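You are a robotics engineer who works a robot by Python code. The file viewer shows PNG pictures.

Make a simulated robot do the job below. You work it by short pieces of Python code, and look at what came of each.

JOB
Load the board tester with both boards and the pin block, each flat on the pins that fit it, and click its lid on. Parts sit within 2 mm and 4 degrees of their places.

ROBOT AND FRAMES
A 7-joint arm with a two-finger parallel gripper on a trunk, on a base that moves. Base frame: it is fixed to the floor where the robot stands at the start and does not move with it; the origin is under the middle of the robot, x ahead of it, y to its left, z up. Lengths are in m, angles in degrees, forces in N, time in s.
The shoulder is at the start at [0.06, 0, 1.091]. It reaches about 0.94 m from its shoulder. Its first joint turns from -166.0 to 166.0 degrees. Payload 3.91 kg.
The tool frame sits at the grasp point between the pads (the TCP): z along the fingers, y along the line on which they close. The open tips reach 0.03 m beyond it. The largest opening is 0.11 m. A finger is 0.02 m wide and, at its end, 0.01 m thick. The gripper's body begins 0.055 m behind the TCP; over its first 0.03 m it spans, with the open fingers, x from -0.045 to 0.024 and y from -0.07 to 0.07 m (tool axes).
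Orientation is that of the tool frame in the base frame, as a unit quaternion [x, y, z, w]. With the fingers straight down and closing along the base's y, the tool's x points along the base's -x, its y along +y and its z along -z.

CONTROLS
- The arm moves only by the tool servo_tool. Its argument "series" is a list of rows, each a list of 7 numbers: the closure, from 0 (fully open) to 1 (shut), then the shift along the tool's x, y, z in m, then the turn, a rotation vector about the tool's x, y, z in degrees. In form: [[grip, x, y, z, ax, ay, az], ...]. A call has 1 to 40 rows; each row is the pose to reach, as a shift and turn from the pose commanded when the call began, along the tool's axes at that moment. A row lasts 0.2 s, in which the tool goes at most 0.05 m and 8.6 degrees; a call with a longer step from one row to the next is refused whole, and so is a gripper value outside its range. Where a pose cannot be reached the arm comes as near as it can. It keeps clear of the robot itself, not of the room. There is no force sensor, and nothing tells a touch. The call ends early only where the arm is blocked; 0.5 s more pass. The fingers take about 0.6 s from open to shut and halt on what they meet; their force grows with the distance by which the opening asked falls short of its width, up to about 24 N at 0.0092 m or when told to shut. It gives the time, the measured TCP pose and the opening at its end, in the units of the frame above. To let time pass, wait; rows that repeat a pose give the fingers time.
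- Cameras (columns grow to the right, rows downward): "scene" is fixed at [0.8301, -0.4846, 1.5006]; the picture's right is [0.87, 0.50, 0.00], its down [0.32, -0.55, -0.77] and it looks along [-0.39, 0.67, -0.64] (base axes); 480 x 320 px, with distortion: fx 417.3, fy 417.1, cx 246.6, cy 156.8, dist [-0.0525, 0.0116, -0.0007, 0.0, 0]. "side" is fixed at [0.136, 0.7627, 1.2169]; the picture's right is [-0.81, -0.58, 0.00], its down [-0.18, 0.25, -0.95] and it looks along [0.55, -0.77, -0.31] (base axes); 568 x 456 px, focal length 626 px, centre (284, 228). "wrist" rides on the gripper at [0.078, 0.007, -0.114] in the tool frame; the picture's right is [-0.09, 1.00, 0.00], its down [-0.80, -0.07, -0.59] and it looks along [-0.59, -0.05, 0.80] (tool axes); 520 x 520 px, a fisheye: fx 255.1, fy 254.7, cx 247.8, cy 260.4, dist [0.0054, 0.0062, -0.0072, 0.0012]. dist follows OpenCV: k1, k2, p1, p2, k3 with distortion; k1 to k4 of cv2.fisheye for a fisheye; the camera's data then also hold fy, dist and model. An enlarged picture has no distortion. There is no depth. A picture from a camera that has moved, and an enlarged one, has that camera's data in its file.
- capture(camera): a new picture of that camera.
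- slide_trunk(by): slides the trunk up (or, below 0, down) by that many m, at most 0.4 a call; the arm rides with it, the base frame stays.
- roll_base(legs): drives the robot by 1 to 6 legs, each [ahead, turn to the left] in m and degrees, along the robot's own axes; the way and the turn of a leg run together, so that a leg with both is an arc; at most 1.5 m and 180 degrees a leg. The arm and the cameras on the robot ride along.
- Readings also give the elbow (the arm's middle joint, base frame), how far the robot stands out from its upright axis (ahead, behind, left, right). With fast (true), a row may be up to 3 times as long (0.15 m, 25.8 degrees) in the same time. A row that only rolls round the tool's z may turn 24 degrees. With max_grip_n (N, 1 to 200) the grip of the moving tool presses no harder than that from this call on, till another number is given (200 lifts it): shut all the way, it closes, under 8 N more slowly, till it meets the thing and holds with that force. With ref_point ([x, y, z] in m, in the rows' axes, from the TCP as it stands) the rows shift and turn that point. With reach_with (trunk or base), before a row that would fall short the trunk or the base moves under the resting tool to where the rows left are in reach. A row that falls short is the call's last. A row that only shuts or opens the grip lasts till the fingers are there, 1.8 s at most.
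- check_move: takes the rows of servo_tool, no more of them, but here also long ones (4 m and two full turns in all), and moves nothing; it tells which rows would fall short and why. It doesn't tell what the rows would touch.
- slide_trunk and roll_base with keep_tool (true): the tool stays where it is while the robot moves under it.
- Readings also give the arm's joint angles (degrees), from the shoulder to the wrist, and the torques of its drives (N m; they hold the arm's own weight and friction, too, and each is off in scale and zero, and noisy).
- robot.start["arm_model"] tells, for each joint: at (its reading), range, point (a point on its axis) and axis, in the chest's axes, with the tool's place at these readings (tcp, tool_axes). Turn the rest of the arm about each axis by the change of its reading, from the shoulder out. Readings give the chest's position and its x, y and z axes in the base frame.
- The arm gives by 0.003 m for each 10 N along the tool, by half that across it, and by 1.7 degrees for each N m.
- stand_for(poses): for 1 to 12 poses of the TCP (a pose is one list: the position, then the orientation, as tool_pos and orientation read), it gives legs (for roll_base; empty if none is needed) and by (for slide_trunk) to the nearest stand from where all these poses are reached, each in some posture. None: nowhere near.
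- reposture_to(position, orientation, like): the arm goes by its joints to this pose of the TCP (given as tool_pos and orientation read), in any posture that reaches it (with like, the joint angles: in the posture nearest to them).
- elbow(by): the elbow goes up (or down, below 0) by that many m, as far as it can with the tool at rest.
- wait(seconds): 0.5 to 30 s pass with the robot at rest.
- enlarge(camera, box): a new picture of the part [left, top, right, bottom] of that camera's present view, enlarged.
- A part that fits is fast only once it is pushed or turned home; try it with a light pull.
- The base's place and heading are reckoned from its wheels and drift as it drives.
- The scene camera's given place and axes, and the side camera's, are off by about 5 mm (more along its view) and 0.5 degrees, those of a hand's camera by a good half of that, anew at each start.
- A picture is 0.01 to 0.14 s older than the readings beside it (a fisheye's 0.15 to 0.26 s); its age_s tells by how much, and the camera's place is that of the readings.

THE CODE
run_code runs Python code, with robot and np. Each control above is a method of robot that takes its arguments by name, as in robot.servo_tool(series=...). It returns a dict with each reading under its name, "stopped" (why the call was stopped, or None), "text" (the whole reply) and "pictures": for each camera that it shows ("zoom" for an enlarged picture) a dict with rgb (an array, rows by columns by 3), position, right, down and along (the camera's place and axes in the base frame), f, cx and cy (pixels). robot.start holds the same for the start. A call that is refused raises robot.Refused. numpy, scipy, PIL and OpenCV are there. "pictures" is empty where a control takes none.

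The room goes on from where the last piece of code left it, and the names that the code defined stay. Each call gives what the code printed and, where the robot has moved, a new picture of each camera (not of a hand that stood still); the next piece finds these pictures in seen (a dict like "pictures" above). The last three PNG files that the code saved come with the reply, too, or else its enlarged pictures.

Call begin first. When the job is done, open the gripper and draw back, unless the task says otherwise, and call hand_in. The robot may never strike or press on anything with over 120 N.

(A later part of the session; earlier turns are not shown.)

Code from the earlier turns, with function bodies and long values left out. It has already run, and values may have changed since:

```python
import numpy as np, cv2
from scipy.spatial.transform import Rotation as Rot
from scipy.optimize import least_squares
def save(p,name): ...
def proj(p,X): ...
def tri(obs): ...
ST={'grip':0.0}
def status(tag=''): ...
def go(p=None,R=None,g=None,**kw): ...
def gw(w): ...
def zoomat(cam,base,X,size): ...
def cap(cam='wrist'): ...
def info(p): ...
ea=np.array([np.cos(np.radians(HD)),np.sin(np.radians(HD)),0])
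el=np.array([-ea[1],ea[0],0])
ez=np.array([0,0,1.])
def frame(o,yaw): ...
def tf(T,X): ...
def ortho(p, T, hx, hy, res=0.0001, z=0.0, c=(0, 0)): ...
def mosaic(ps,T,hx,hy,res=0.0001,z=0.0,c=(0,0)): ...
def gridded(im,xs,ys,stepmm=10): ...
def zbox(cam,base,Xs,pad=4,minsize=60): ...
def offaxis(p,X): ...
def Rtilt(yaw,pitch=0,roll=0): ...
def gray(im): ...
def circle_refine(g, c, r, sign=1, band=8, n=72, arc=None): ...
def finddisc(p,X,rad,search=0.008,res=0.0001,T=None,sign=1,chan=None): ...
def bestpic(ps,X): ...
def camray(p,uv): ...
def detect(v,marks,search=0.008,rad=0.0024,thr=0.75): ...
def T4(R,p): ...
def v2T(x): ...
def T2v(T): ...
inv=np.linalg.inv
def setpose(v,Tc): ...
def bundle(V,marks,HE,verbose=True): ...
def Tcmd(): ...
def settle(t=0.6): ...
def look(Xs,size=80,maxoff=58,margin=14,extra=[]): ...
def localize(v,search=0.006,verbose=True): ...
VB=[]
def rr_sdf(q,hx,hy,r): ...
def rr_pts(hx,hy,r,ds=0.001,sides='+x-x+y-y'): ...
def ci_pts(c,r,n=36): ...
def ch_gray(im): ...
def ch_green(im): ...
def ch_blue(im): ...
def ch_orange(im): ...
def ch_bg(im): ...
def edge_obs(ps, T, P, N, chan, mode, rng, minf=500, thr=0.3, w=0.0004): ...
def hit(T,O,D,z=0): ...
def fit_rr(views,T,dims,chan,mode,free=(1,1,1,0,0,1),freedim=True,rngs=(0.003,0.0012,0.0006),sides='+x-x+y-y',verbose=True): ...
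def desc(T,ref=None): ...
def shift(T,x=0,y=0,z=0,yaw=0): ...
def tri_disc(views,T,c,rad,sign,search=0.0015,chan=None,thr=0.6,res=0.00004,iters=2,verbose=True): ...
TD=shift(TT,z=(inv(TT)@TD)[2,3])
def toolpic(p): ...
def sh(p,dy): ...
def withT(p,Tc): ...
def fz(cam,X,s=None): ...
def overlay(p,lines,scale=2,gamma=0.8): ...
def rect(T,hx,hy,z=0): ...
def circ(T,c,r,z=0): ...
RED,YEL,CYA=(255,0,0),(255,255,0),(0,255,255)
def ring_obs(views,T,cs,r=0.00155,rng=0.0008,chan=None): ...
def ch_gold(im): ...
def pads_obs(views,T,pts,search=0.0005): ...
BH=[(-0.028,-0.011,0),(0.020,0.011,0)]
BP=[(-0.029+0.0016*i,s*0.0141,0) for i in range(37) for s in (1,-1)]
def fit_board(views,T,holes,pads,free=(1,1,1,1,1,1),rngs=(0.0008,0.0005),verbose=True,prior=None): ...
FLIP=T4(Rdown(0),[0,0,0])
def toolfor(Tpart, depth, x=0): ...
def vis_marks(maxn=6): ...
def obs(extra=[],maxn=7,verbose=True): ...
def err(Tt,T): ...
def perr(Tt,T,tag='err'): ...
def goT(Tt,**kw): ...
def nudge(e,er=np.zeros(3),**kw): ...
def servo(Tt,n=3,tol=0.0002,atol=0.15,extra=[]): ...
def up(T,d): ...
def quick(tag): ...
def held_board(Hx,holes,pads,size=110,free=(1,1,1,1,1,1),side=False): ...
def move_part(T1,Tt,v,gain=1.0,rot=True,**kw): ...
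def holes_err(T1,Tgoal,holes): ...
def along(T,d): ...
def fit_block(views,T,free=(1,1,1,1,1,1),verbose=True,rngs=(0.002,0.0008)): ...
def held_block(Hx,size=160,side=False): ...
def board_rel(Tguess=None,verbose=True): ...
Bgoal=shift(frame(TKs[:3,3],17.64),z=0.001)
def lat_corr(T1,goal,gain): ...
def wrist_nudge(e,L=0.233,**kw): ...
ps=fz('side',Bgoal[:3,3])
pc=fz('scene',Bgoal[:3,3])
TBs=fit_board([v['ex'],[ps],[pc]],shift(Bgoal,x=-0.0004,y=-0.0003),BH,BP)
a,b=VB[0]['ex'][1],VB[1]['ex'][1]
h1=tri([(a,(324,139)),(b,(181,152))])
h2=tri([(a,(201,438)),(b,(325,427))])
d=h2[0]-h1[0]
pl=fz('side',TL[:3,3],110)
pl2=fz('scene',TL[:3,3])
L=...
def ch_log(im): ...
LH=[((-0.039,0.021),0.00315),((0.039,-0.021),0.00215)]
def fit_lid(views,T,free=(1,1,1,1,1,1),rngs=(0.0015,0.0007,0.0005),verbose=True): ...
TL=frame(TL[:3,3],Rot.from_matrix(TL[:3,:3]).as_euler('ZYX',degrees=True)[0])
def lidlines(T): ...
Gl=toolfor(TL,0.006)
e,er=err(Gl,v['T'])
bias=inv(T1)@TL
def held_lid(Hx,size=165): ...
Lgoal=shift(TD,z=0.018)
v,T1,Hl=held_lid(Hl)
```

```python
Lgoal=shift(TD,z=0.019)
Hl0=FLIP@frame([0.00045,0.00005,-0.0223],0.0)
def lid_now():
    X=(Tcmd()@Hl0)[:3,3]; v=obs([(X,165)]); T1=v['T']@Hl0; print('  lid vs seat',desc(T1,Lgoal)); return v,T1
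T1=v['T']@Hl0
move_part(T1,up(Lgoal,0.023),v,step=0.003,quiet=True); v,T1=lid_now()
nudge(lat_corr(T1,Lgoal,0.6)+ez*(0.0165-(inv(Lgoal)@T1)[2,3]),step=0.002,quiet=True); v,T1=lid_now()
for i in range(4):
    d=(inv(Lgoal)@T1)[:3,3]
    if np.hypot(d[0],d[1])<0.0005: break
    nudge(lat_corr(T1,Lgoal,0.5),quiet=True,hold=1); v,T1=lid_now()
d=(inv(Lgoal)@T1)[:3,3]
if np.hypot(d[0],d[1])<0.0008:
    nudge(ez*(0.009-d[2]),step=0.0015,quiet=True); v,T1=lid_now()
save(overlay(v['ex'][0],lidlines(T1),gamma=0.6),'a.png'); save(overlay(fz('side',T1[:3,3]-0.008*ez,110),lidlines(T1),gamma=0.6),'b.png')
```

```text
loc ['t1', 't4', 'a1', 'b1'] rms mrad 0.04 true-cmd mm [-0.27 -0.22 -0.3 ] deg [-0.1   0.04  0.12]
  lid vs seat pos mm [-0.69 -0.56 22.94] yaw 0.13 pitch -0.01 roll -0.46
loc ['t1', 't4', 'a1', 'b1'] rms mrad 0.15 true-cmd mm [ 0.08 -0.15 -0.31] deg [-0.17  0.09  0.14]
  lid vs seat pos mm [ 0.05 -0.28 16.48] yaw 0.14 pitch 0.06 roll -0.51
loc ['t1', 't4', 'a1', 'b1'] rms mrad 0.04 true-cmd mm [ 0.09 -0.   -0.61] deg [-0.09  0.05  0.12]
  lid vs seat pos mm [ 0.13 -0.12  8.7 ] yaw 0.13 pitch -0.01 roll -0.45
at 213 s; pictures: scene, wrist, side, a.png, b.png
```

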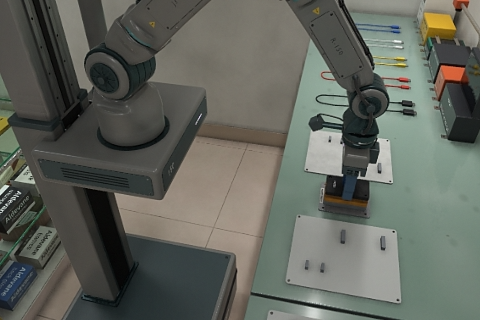

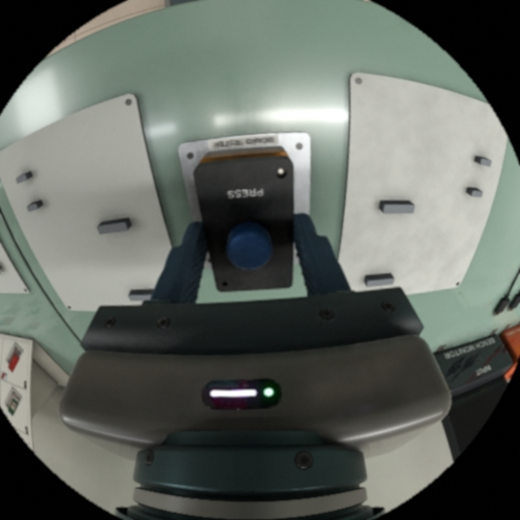

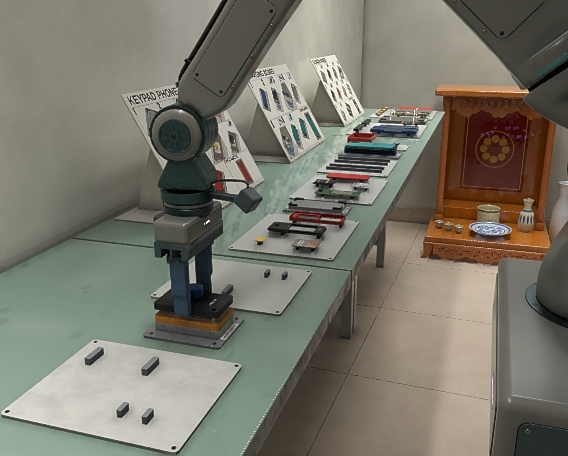

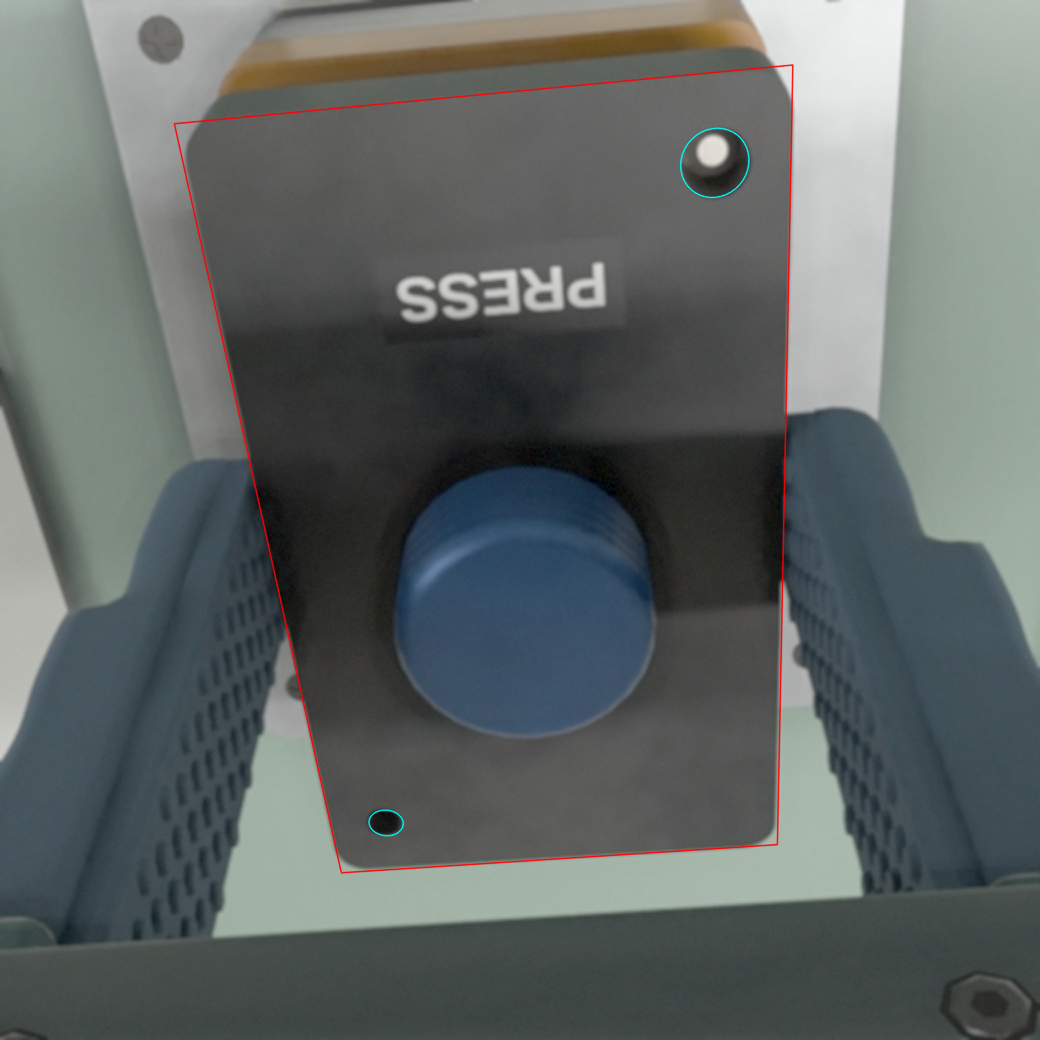

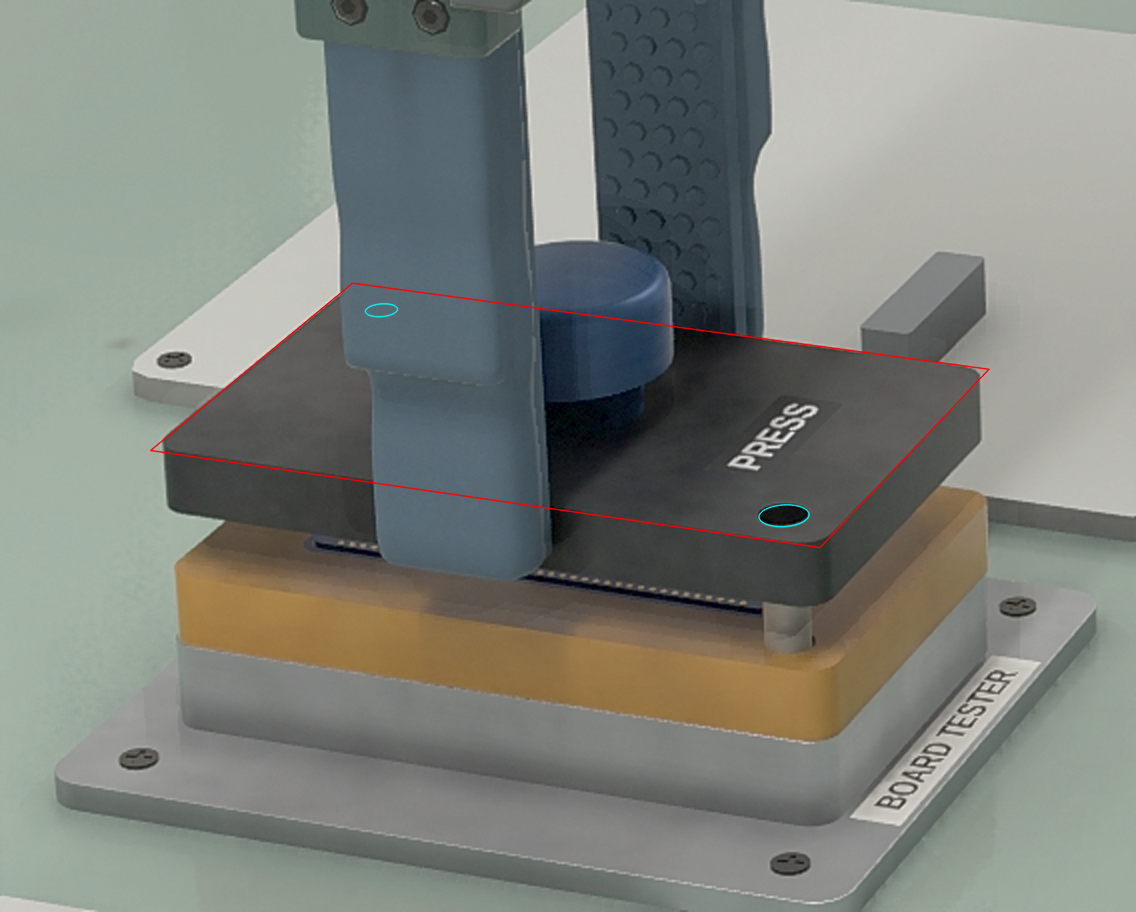

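```python
nudge(-0.003*ez,ea*np.radians(0.3),step=0.0015,quiet=True); v,T1=lid_now()
for i in range(5):
    d0=(inv(Lgoal)@T1)[2,3]
    nudge(-0.0015*ez,quiet=True); v,T1=lid_now(); print('   tq',ST['r']['joint torques'])
    if (v['T'][2,3]-v['T0'][2,3])>0.0013 or (inv(Lgoal)@T1)[2,3]<0.0002: break
save(overlay(v['ex'][0],lidlines(T1),gamma=0.6),'a.png'); save(overlay(fz('side',Lgoal[:3,3],100),lidlines(T1),gamma=0.6),'b.png')
```

```text
loc ['t1', 't4', 'a1', 'b1'] rms mrad 0.11 true-cmd mm [ 0.14 -0.06  0.7 ] deg [0.03 0.11 0.12]
  lid vs seat pos mm [ 0.15 -0.02  7.01] yaw 0.13 pitch 0.02 roll -0.01
loc ['t1', 't4', 'a1', 'b1'] rms mrad 0.11 true-cmd mm [0.38 0.1  0.45] deg [0.08 0.14 0.13]
  lid vs seat pos mm [0.43 0.08 5.26] yaw 0.14 pitch 0.03 roll 0.05
   tq [0.57, -15.29, 1.88, -3.75, 0.01, 0.11, 0.07]
loc ['t1', 't4', 'a1', 'b1'] rms mrad 0.08 true-cmd mm [0.26 0.39 0.28] deg [-0.09  0.12  0.23]
  lid vs seat pos mm [0.39 0.33 3.59] yaw 0.24 pitch 0.06 roll -0.12
   tq [-0.31, -14.9, 2.59, -3.35, 0.39, 0.12, 0.08]
loc ['t1', 't4', 'a1', 'b1'] rms mrad 0.11 true-cmd mm [0.22 0.25 0.17] deg [0.01 0.15 0.23]
  lid vs seat pos mm [0.3  0.25 1.98] yaw 0.24 pitch 0.06 roll -0.02
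   tq [-0.28, -15.1, 2.44, -3.63, 0.21, -0.03, 0.04]
loc ['t1', 't4', 'a1', 'b1'] rms mrad 0.14 true-cmd mm [ 0.28  0.21 -0.14] deg [0.01 0.15 0.15]
  lid vs seat pos mm [0.35 0.19 0.17] yaw 0.16 pitch 0.05 roll -0.02
   tq [-0.16, -15.46, 2.0, -3.56, 0.04, -0.03, 0.03]
at 218 s; pictures: scene, wrist, side, a.png, b.png
```

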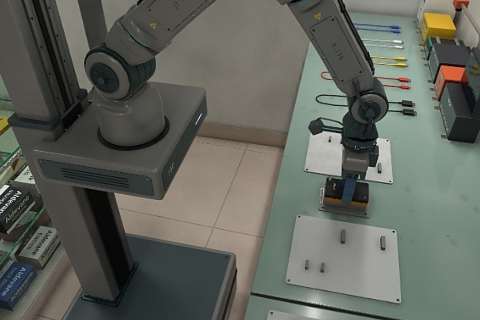

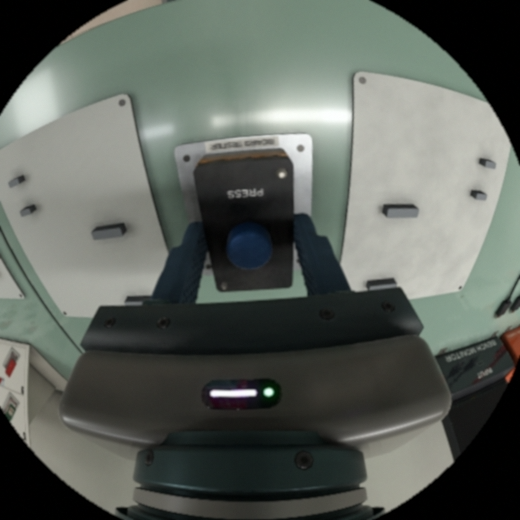

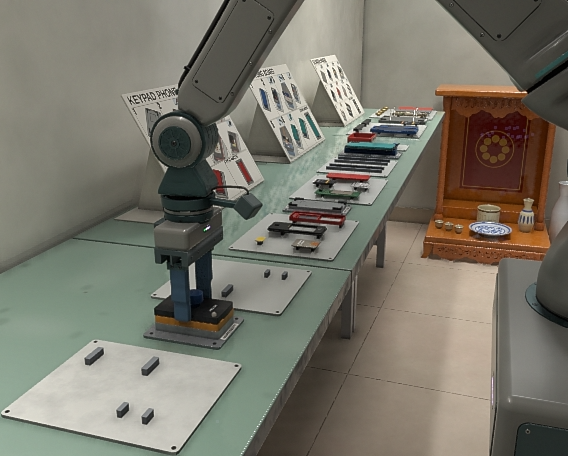

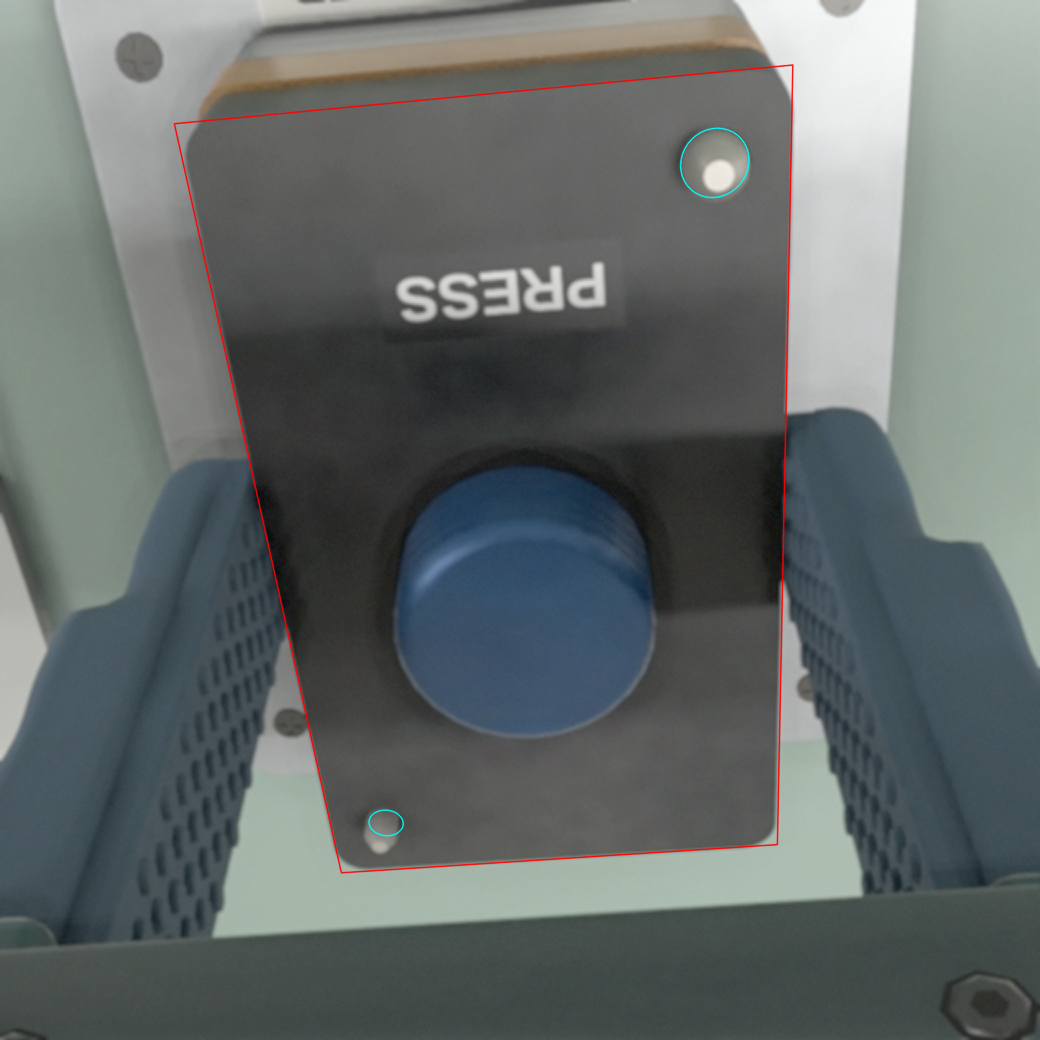

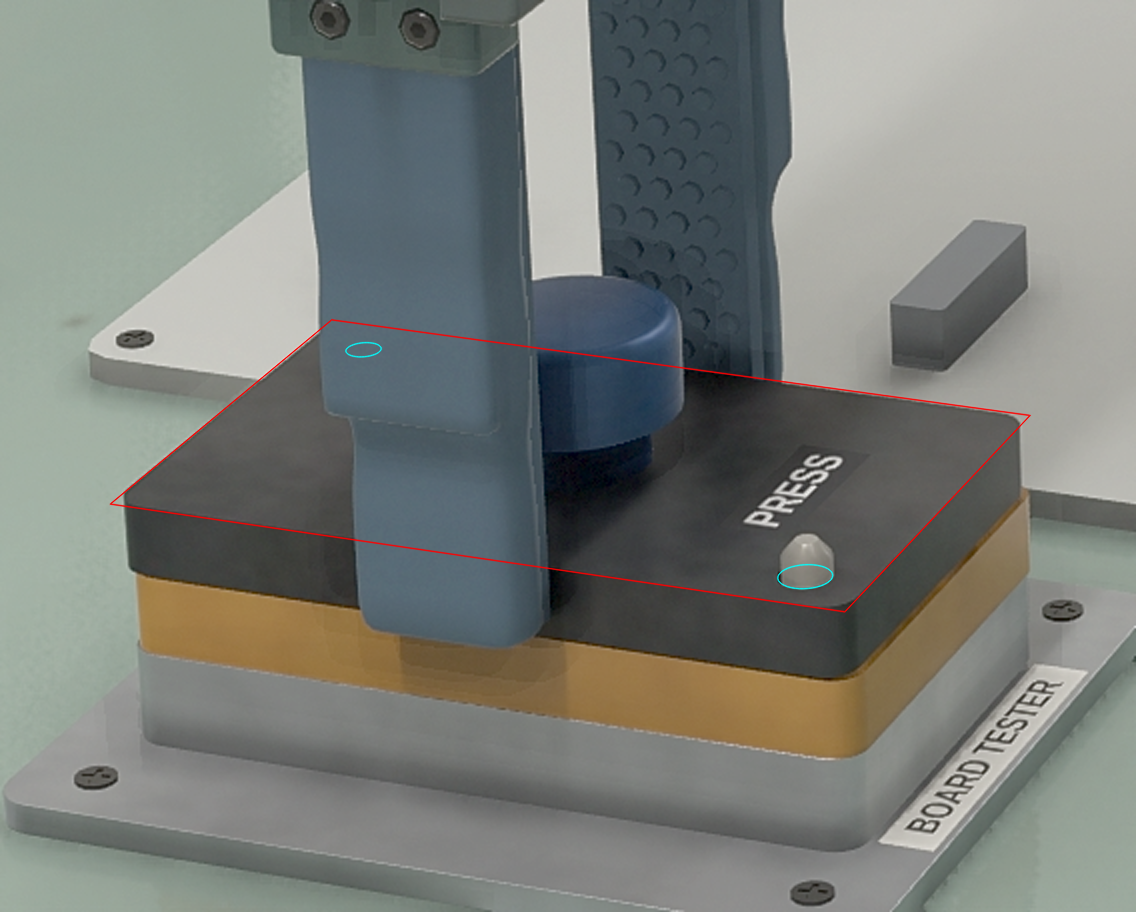

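```python
go(g=gw(0.068),hold=4)
go(ST['cp']+0.010*ez,step=0.003,quiet=True)
go(ST['cp']+0.030*ez,step=0.012)
v=obs([(Lgoal[:3,3],150)]); ps0=fz('side',Lgoal[:3,3],100); pc0=fz('scene',Lgoal[:3,3])
TLs=fit_lid([v['ex'],[ps0],[pc0]],Lgoal); print('lid vs seat',desc(TLs,Lgoal))
go(g=1.0,max_grip_n=20,hold=6)
Gp=toolfor(shift(Lgoal,z=0.018),0.0)
goT(up(Gp,0.004),step=0.003)
v=obs(); perr(up(Gp,0.004),v['T'])
save(overlay(ps0,[(circ(TLs,(0,0),0.012,0.018),CYA)],gamma=0.6),'a.png'); save(overlay(fz('side',Lgoal[:3,3],100),[],gamma=0.6),'b.png')
```

```text
t 219.8 p [0.6893 0.2045 0.878 ] yaw 17.83 w 0.0673 meas-cmd mm [-1.24  0.73 -0.3 ] deg [-0.07  0.27  0.03] stopped None
 t 221.9 p [0.6885 0.2032 0.919 ] yaw 17.83 w 0.0673 meas-cmd mm [-2.04 -0.57  0.7 ] deg [-0.07  0.27  0.03] stopped None
loc ['t1', 't2', 't3', 't4', 'a1', 'b1'] rms mrad 0.06 true-cmd mm [-0.19 -0.17 -0.91] deg [-0.02  0.25  0.15]
lid n [161, 77, 98] [19, 39] med 0.054 bias [ 0.12 -0.17] pos mm [690.01 204.43 856.05] yaw 17.71 pitch 0.05 roll 0.05
lid vs seat pos mm [ 0.31  0.14 -0.13] yaw -0.02 pitch 0.05 roll 0.05
 t 225.4 p [0.689  0.2037 0.9191] yaw 17.95 w 0.0 meas-cmd mm [-1.54 -0.07  0.8 ] deg [-0.02 -0.07  0.15] stopped None
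 t 226.7 p [0.6889 0.2034 0.9076] yaw 17.95 w 0.0 meas-cmd mm [-2.04 -0.47  1.01] deg [-0.06 -0.17  0.15] stopped None
loc ['t1', 't2', 't3', 't4', 'a1', 'a4', 'b1'] rms mrad 0.08 true-cmd mm [ 0.24 -0.66 -0.2 ] deg [ 0.13 -0.08  0.16]
err (bench axes) mm [-0.03  0.7   0.2 ] deg [-0.1   0.11 -0.16]
at 227 s; pictures: scene, wrist, side, a.png, b.png
```

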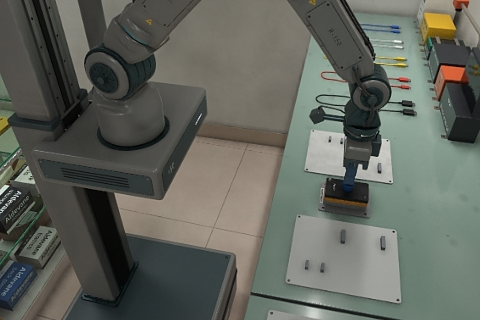

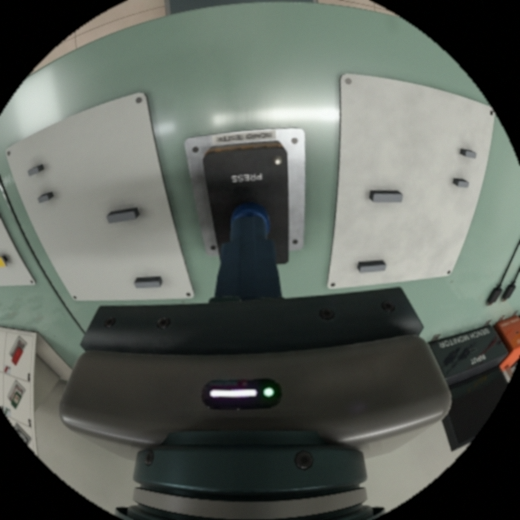

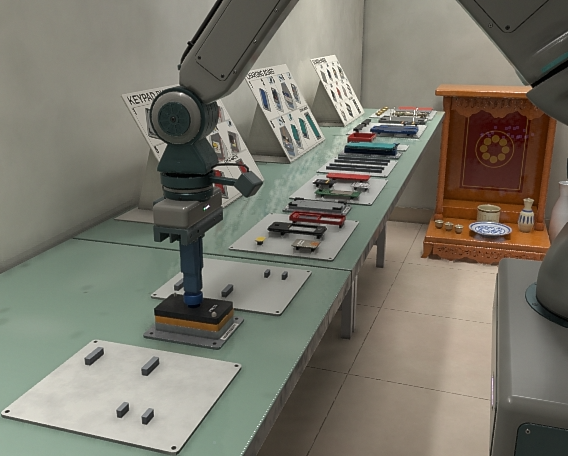

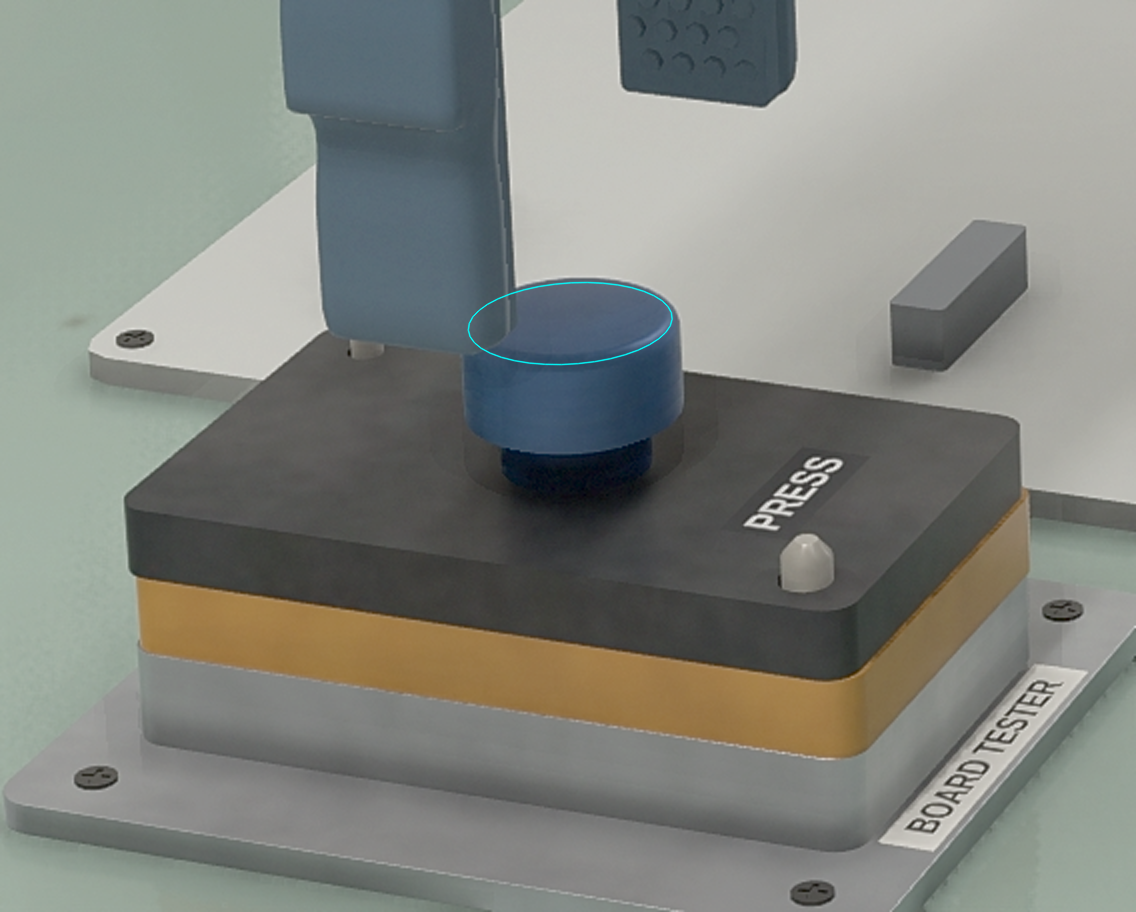

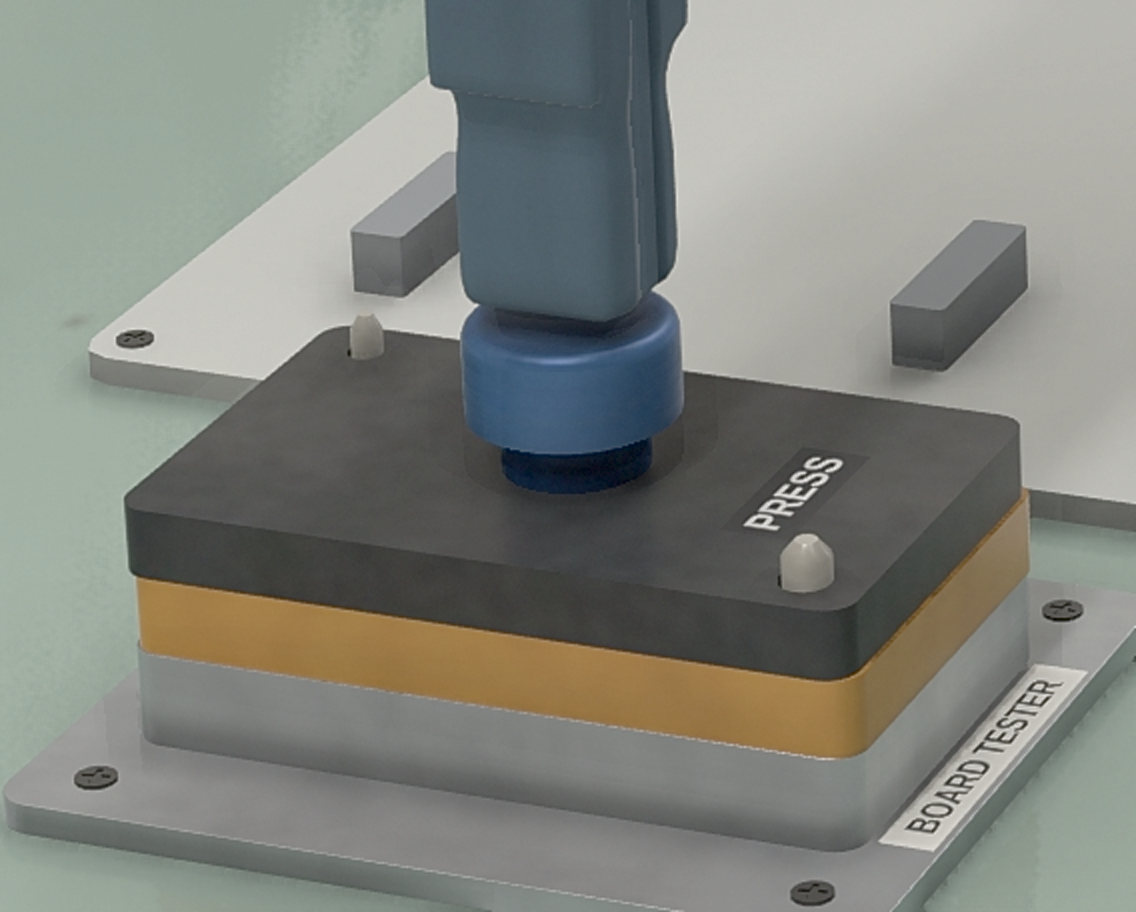

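```python
tq0=np.mean([settle(0.5)['joint torques'] for i in range(3)],0); print(tq0)
sh_=np.array(ST['r']['chest position'])+0.06*ea; lever=np.linalg.norm((Gp[:3,3]-sh_)[:2]); print('lever',lever)
def pstat():
    v=obs(verbose=False,maxn=5); tq=np.array(ST['r']['joint torques'])
    print('cmd below knob top %.1f'%((Gp[2,3]-Tcmd()[2,3])*1000),'true below %.2f'%((Gp[2,3]-v['T'][2,3])*1000),'xy',((inv(Gp)@v['T'])[:2,3]*1000).round(1),'F~%.1f'%((tq[1]-tq0[1])/lever),tq,ST['r']['stopped'])
    return v,(tq[1]-tq0[1])/lever
nudge(-0.004*ez+0.0004*el,step=0.002,quiet=True); v,Fz=pstat()
for i in range(6):
    r=nudge(-0.002*ez,step=0.001,quiet=True); v,Fz=pstat()
    if Fz>22 or r['stopped']: break
save(overlay(fz('side',Lgoal[:3,3],100),[],gamma=0.6),'b.png')
```

```text
[  0.2767 -14.8233   1.5233  -3.78     0.05     0.06     0.0567]
lever 0.4967886492672991
cmd below knob top 0.0 true below -0.48 xy [0.7 0.3] F~2.0 [  0.91 -13.85   1.02  -3.5   -0.05  -0.02   0.02] None
cmd below knob top 2.0 true below -0.47 xy [0.7 0.3] F~6.0 [  0.53 -11.86   1.53  -2.94   0.01  -0.16   0.02] None
cmd below knob top 4.0 true below -0.56 xy [0.7 0.3] F~7.1 [  0.18 -11.3    1.34  -2.19   0.04  -0.29  -0.04] None
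cmd below knob top 6.0 true below -0.60 xy [0.9 0.5] F~10.6 [ 0.11 -9.56  0.87 -2.42 -0.02 -0.5   0.02] None
cmd below knob top 8.0 true below -0.59 xy [0.9 0.5] F~13.7 [-0.03 -8.01  0.6  -1.46 -0.1  -0.62  0.03] None
cmd below knob top 10.0 true below -0.32 xy [0.7 0.4] F~18.9 [-0.03 -5.45  0.61 -0.65  0.06 -0.84 -0.03] None
cmd below knob top 12.0 true below -0.32 xy [0.6 0.5] F~20.9 [ 0.09 -4.43  0.49 -0.56  0.08 -1.48  0.  ] None
at 237 s; pictures: scene, wrist, side, b.png
```

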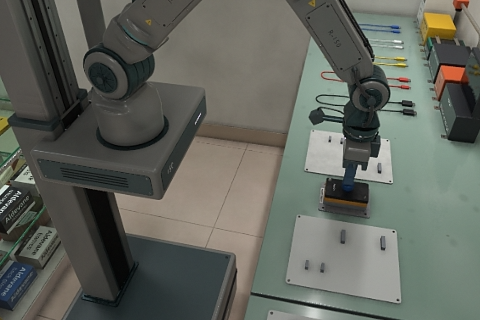

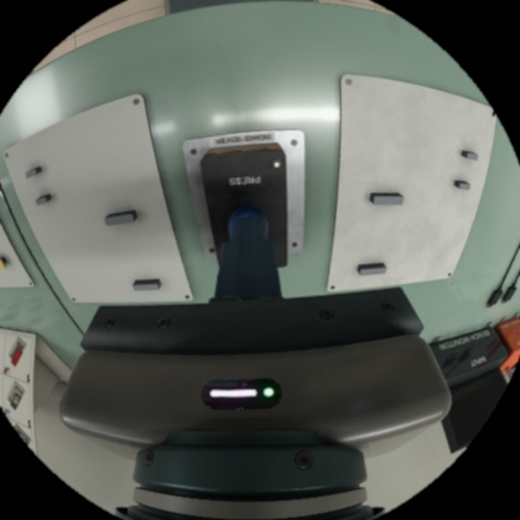

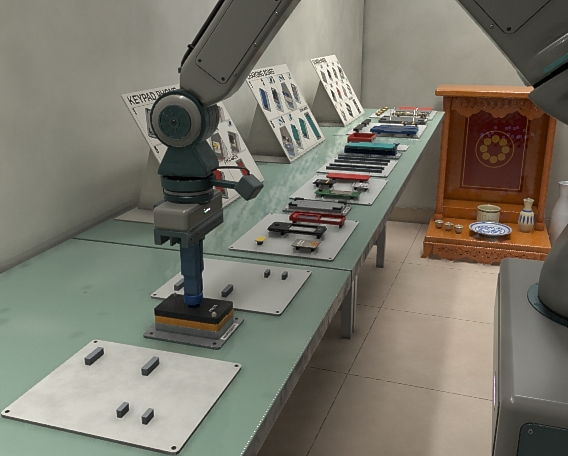

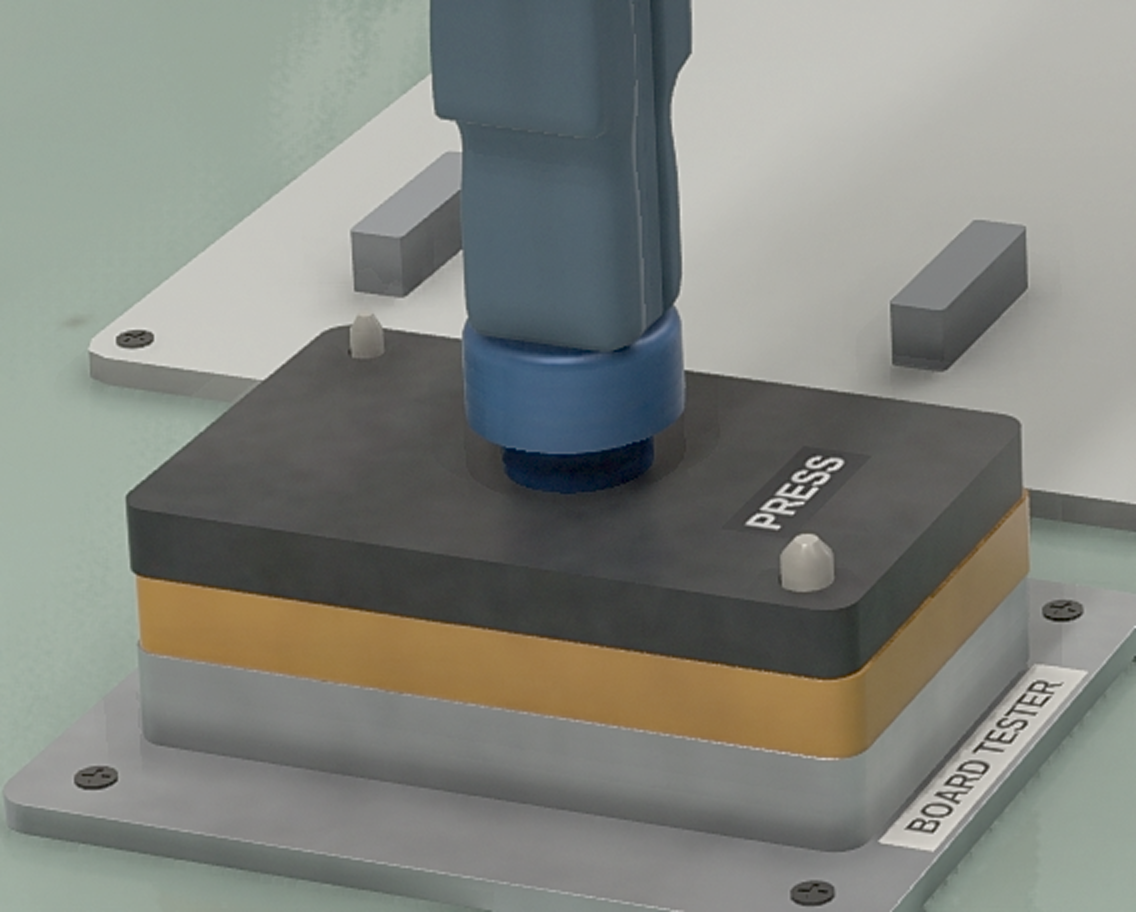

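```python
nudge(0.012*ez,step=0.003,quiet=True)
nudge(0.008*ez,step=0.004,quiet=True)
go(g=gw(0.040),hold=4,quiet=True)
pA=fz('side',Lgoal[:3,3],100)
Gn=toolfor(shift(Lgoal,z=0.018),0.009)
goT(Gn,step=0.004); v=obs(maxn=5); e,er=perr(Gn,v['T'])
if np.linalg.norm(e[:2])>0.0007: nudge(e*0.6*[1,1,0],quiet=True)
go(g=1.0,max_grip_n=4,hold=10)
v=obs(maxn=5); z0=v['T'][2,3]; tq1=np.mean([settle(0.5)['joint torques'] for i in range(3)],0)
pB=fz('side',Lgoal[:3,3],100)
def imshift(p,q,X,h=26):
    uv=proj(p,X).round().astype(int); a=gray(p['rgb'])[uv[1]-h:uv[1]+h,uv[0]-h:uv[0]+h]; b=gray(q['rgb'])[uv[1]-h-14:uv[1]+h+14,uv[0]-h-14:uv[0]+h+14]
    a=cv2.resize(a,None,fx=4,fy=4,interpolation=cv2.INTER_CUBIC);b=cv2.resize(b,None,fx=4,fy=4,interpolation=cv2.INTER_CUBIC)
    s=cv2.matchTemplate(b,a,cv2.TM_CCOEFF_NORMED); j,i=np.unravel_index(s.argmax(),s.shape)
    k=np.linalg.norm(X-p['position'])/p['f']*1000
    return np.array([(i/4-14)*k,-(j/4-14)*k]).round(2),round(float(s.max()),2)
lab=tf(Lgoal,[-0.027,-0.003,0])
print('label shift (right, up) mm: press',imshift(ps0,pA,lab),'grip',imshift(pA,pB,lab))
for i in range(2):
    nudge(0.0015*ez,quiet=True); v=obs(maxn=5,verbose=False); pC=fz('side',Lgoal[:3,3],100)
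    tq=np.mean([settle(0.5)['joint torques'] for k in range(3)],0)
    print('cmd up',1.5*(i+1),'tool up %.2f'%((v['T'][2,3]-z0)*1000),'label',imshift(pB,pC,lab),'pull~%.1f'%(-(tq[1]-tq1[1])/lever),ST['w'])
save(overlay(pC,[],gamma=0.6),'b.png')
```

```text
t 241.9 p [0.689  0.2052 0.894 ] yaw 17.95 w 0.0401 meas-cmd mm [-1.94  1.33  0.41] deg [-0.06 -0.17  0.15] stopped None
loc ['t1', 't4', 'a1', 'b1'] rms mrad 0.06 true-cmd mm [-0.06  0.48  0.15] deg [ 0.02 -0.07  0.15]
err (bench axes) mm [-0.09 -0.47 -0.15] deg [-0.    0.07 -0.15]
 t 246.0 p [0.6912 0.2048 0.8938] yaw 17.95 w 0.0248 meas-cmd mm [0.26 0.93 0.21] deg [-0.05 -0.29  0.15] stopped None
loc ['t1', 't4', 'a1', 'b1'] rms mrad 0.07 true-cmd mm [0.24 0.06 0.01] deg [ 0.03 -0.09  0.15]
label shift (right, up) mm: press (array([0.36, 0.12]), 0.98) grip (array([ 0., -0.]), 1.0)
cmd up 1.5 tool up -0.02 label (array([ 0., -0.]), 1.0) pull~1.5 0.0248
cmd up 3.0 tool up 1.47 label (array([ 0., -0.]), 1.0) pull~2.8 0.0249
at 253 s; pictures: scene, wrist, side, b.png
```

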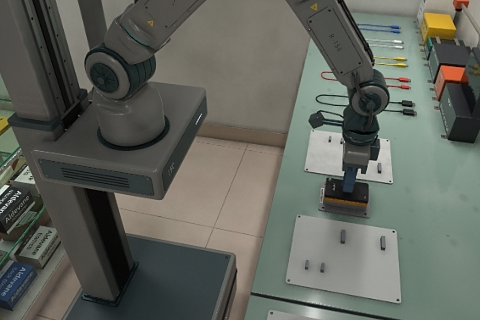

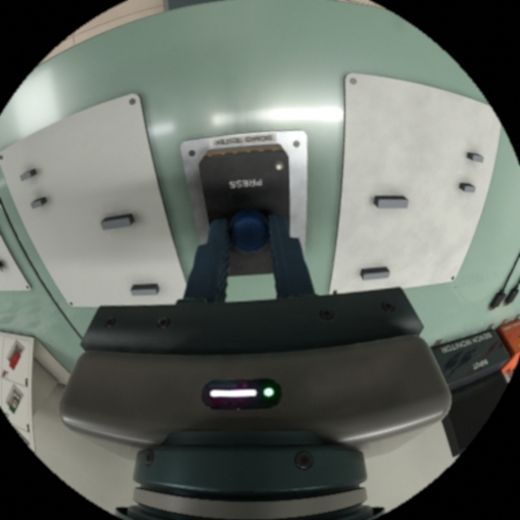

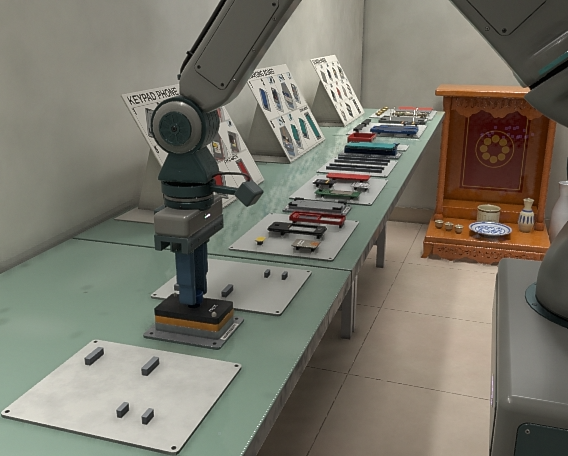

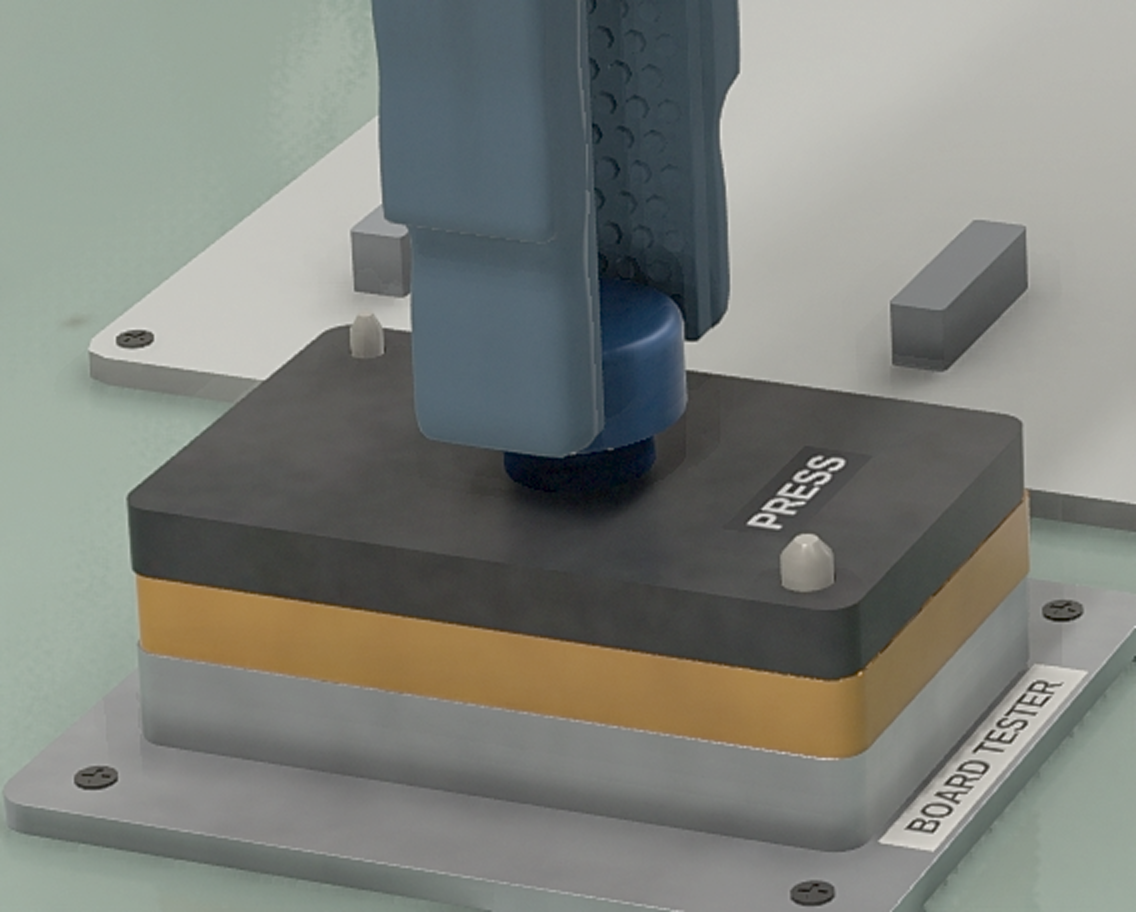

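```python
go(g=gw(0.05),hold=4,quiet=True)
go(ST['cp']+0.03*ez,step=0.008,quiet=True)
go(g=0.0,hold=3,quiet=True)
v=obs([(Lgoal[:3,3],150)]); ps=fz('side',Lgoal[:3,3],100); pc=fz('scene',Lgoal[:3,3])
TLf=fit_lid([v['ex'],[ps],[pc]],Lgoal); print('lid vs seat',desc(TLf,Lgoal))
go(ST['cp']+0.13*ez-0.06*ea,step=0.025); settle(2)
ps=fz('side',Lgoal[:3,3],100); pc=fz('scene',Lgoal[:3,3]); print('label',imshift(pA,ps,lab))
save(overlay(ps,[],gamma=0.7),'a.png'); save(overlay(pc,[],gamma=0.7),'b.png')
```

```text
loc ['t1', 't2', 't3', 't4', 'a1', 'a4', 'b1'] rms mrad 0.12 true-cmd mm [-0.41  0.72 -0.22] deg [ 0.09 -0.15  0.13]
lid n [162, 79, 94] [30, 20] med 0.043 bias [ 0.28 -0.17] pos mm [689.79 204.15 856.16] yaw 17.70 pitch 0.06 roll 0.09
lid vs seat pos mm [ 0.02 -0.06 -0.02] yaw -0.03 pitch 0.06 roll 0.09
 t 259.5 p [0.6312 0.1856 1.0558] yaw 17.95 w 0.1101 meas-cmd mm [-2.55 -0.13 -0.79] deg [ 0.08 -0.38  0.15] stopped None
label (array([ 0., -0.]), 1.0)
at 261 s; pictures: scene, wrist, side, a.png, b.png
```

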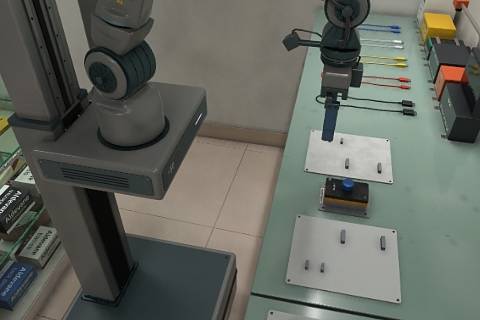

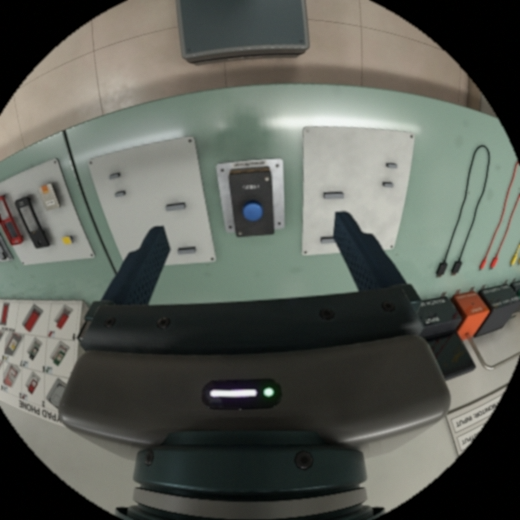

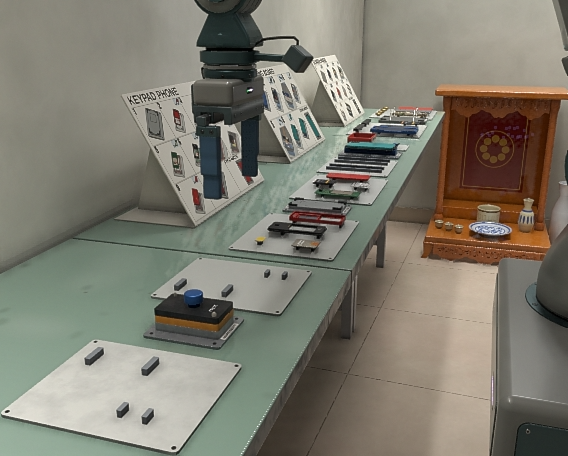

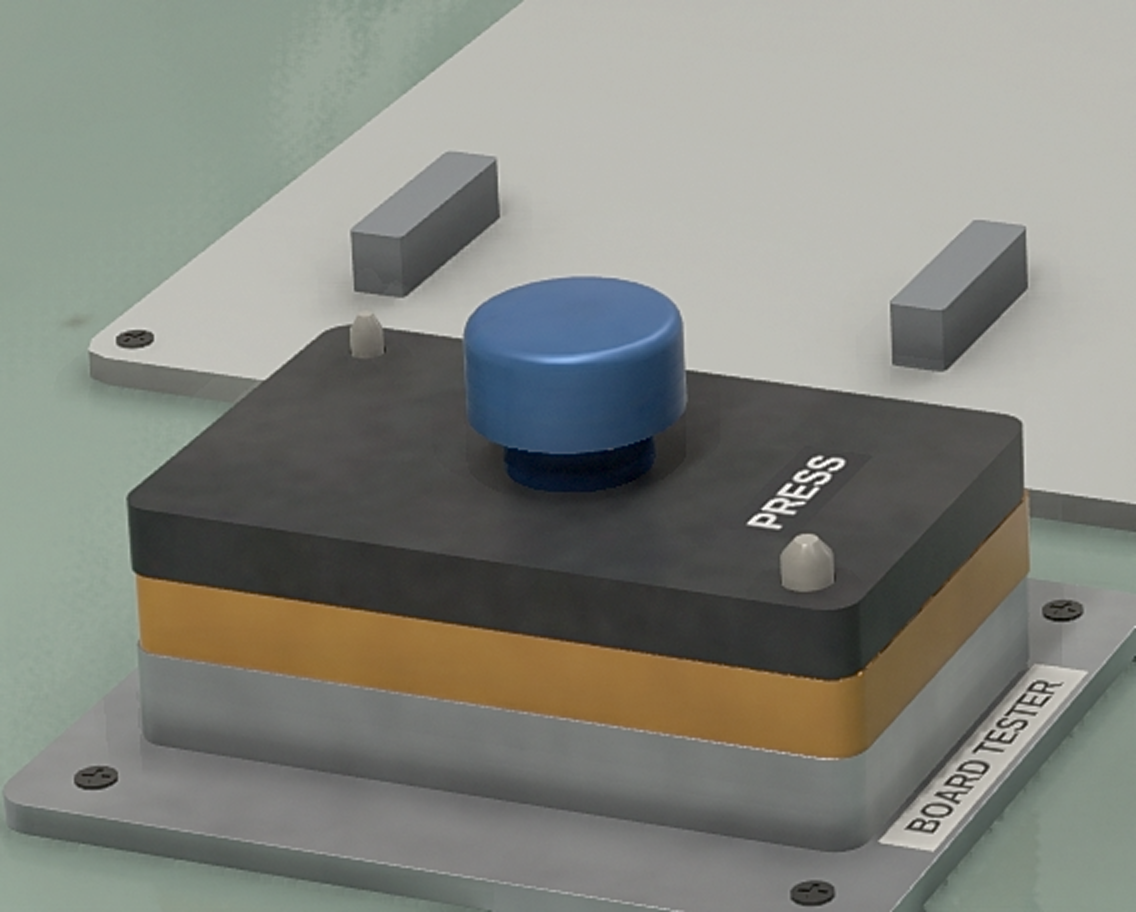

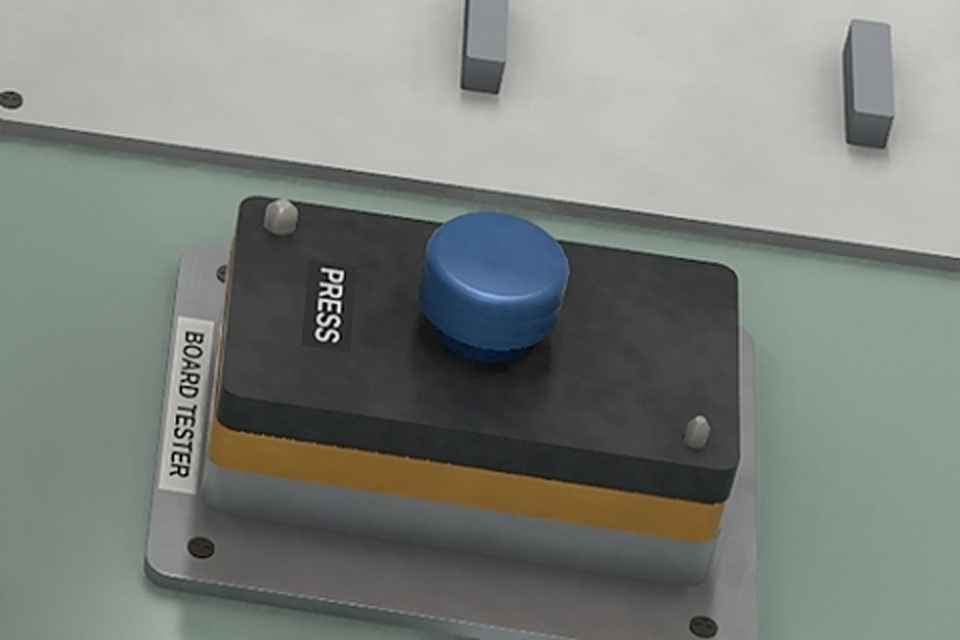

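Request:
hand_in()

```text
Handed in.
```

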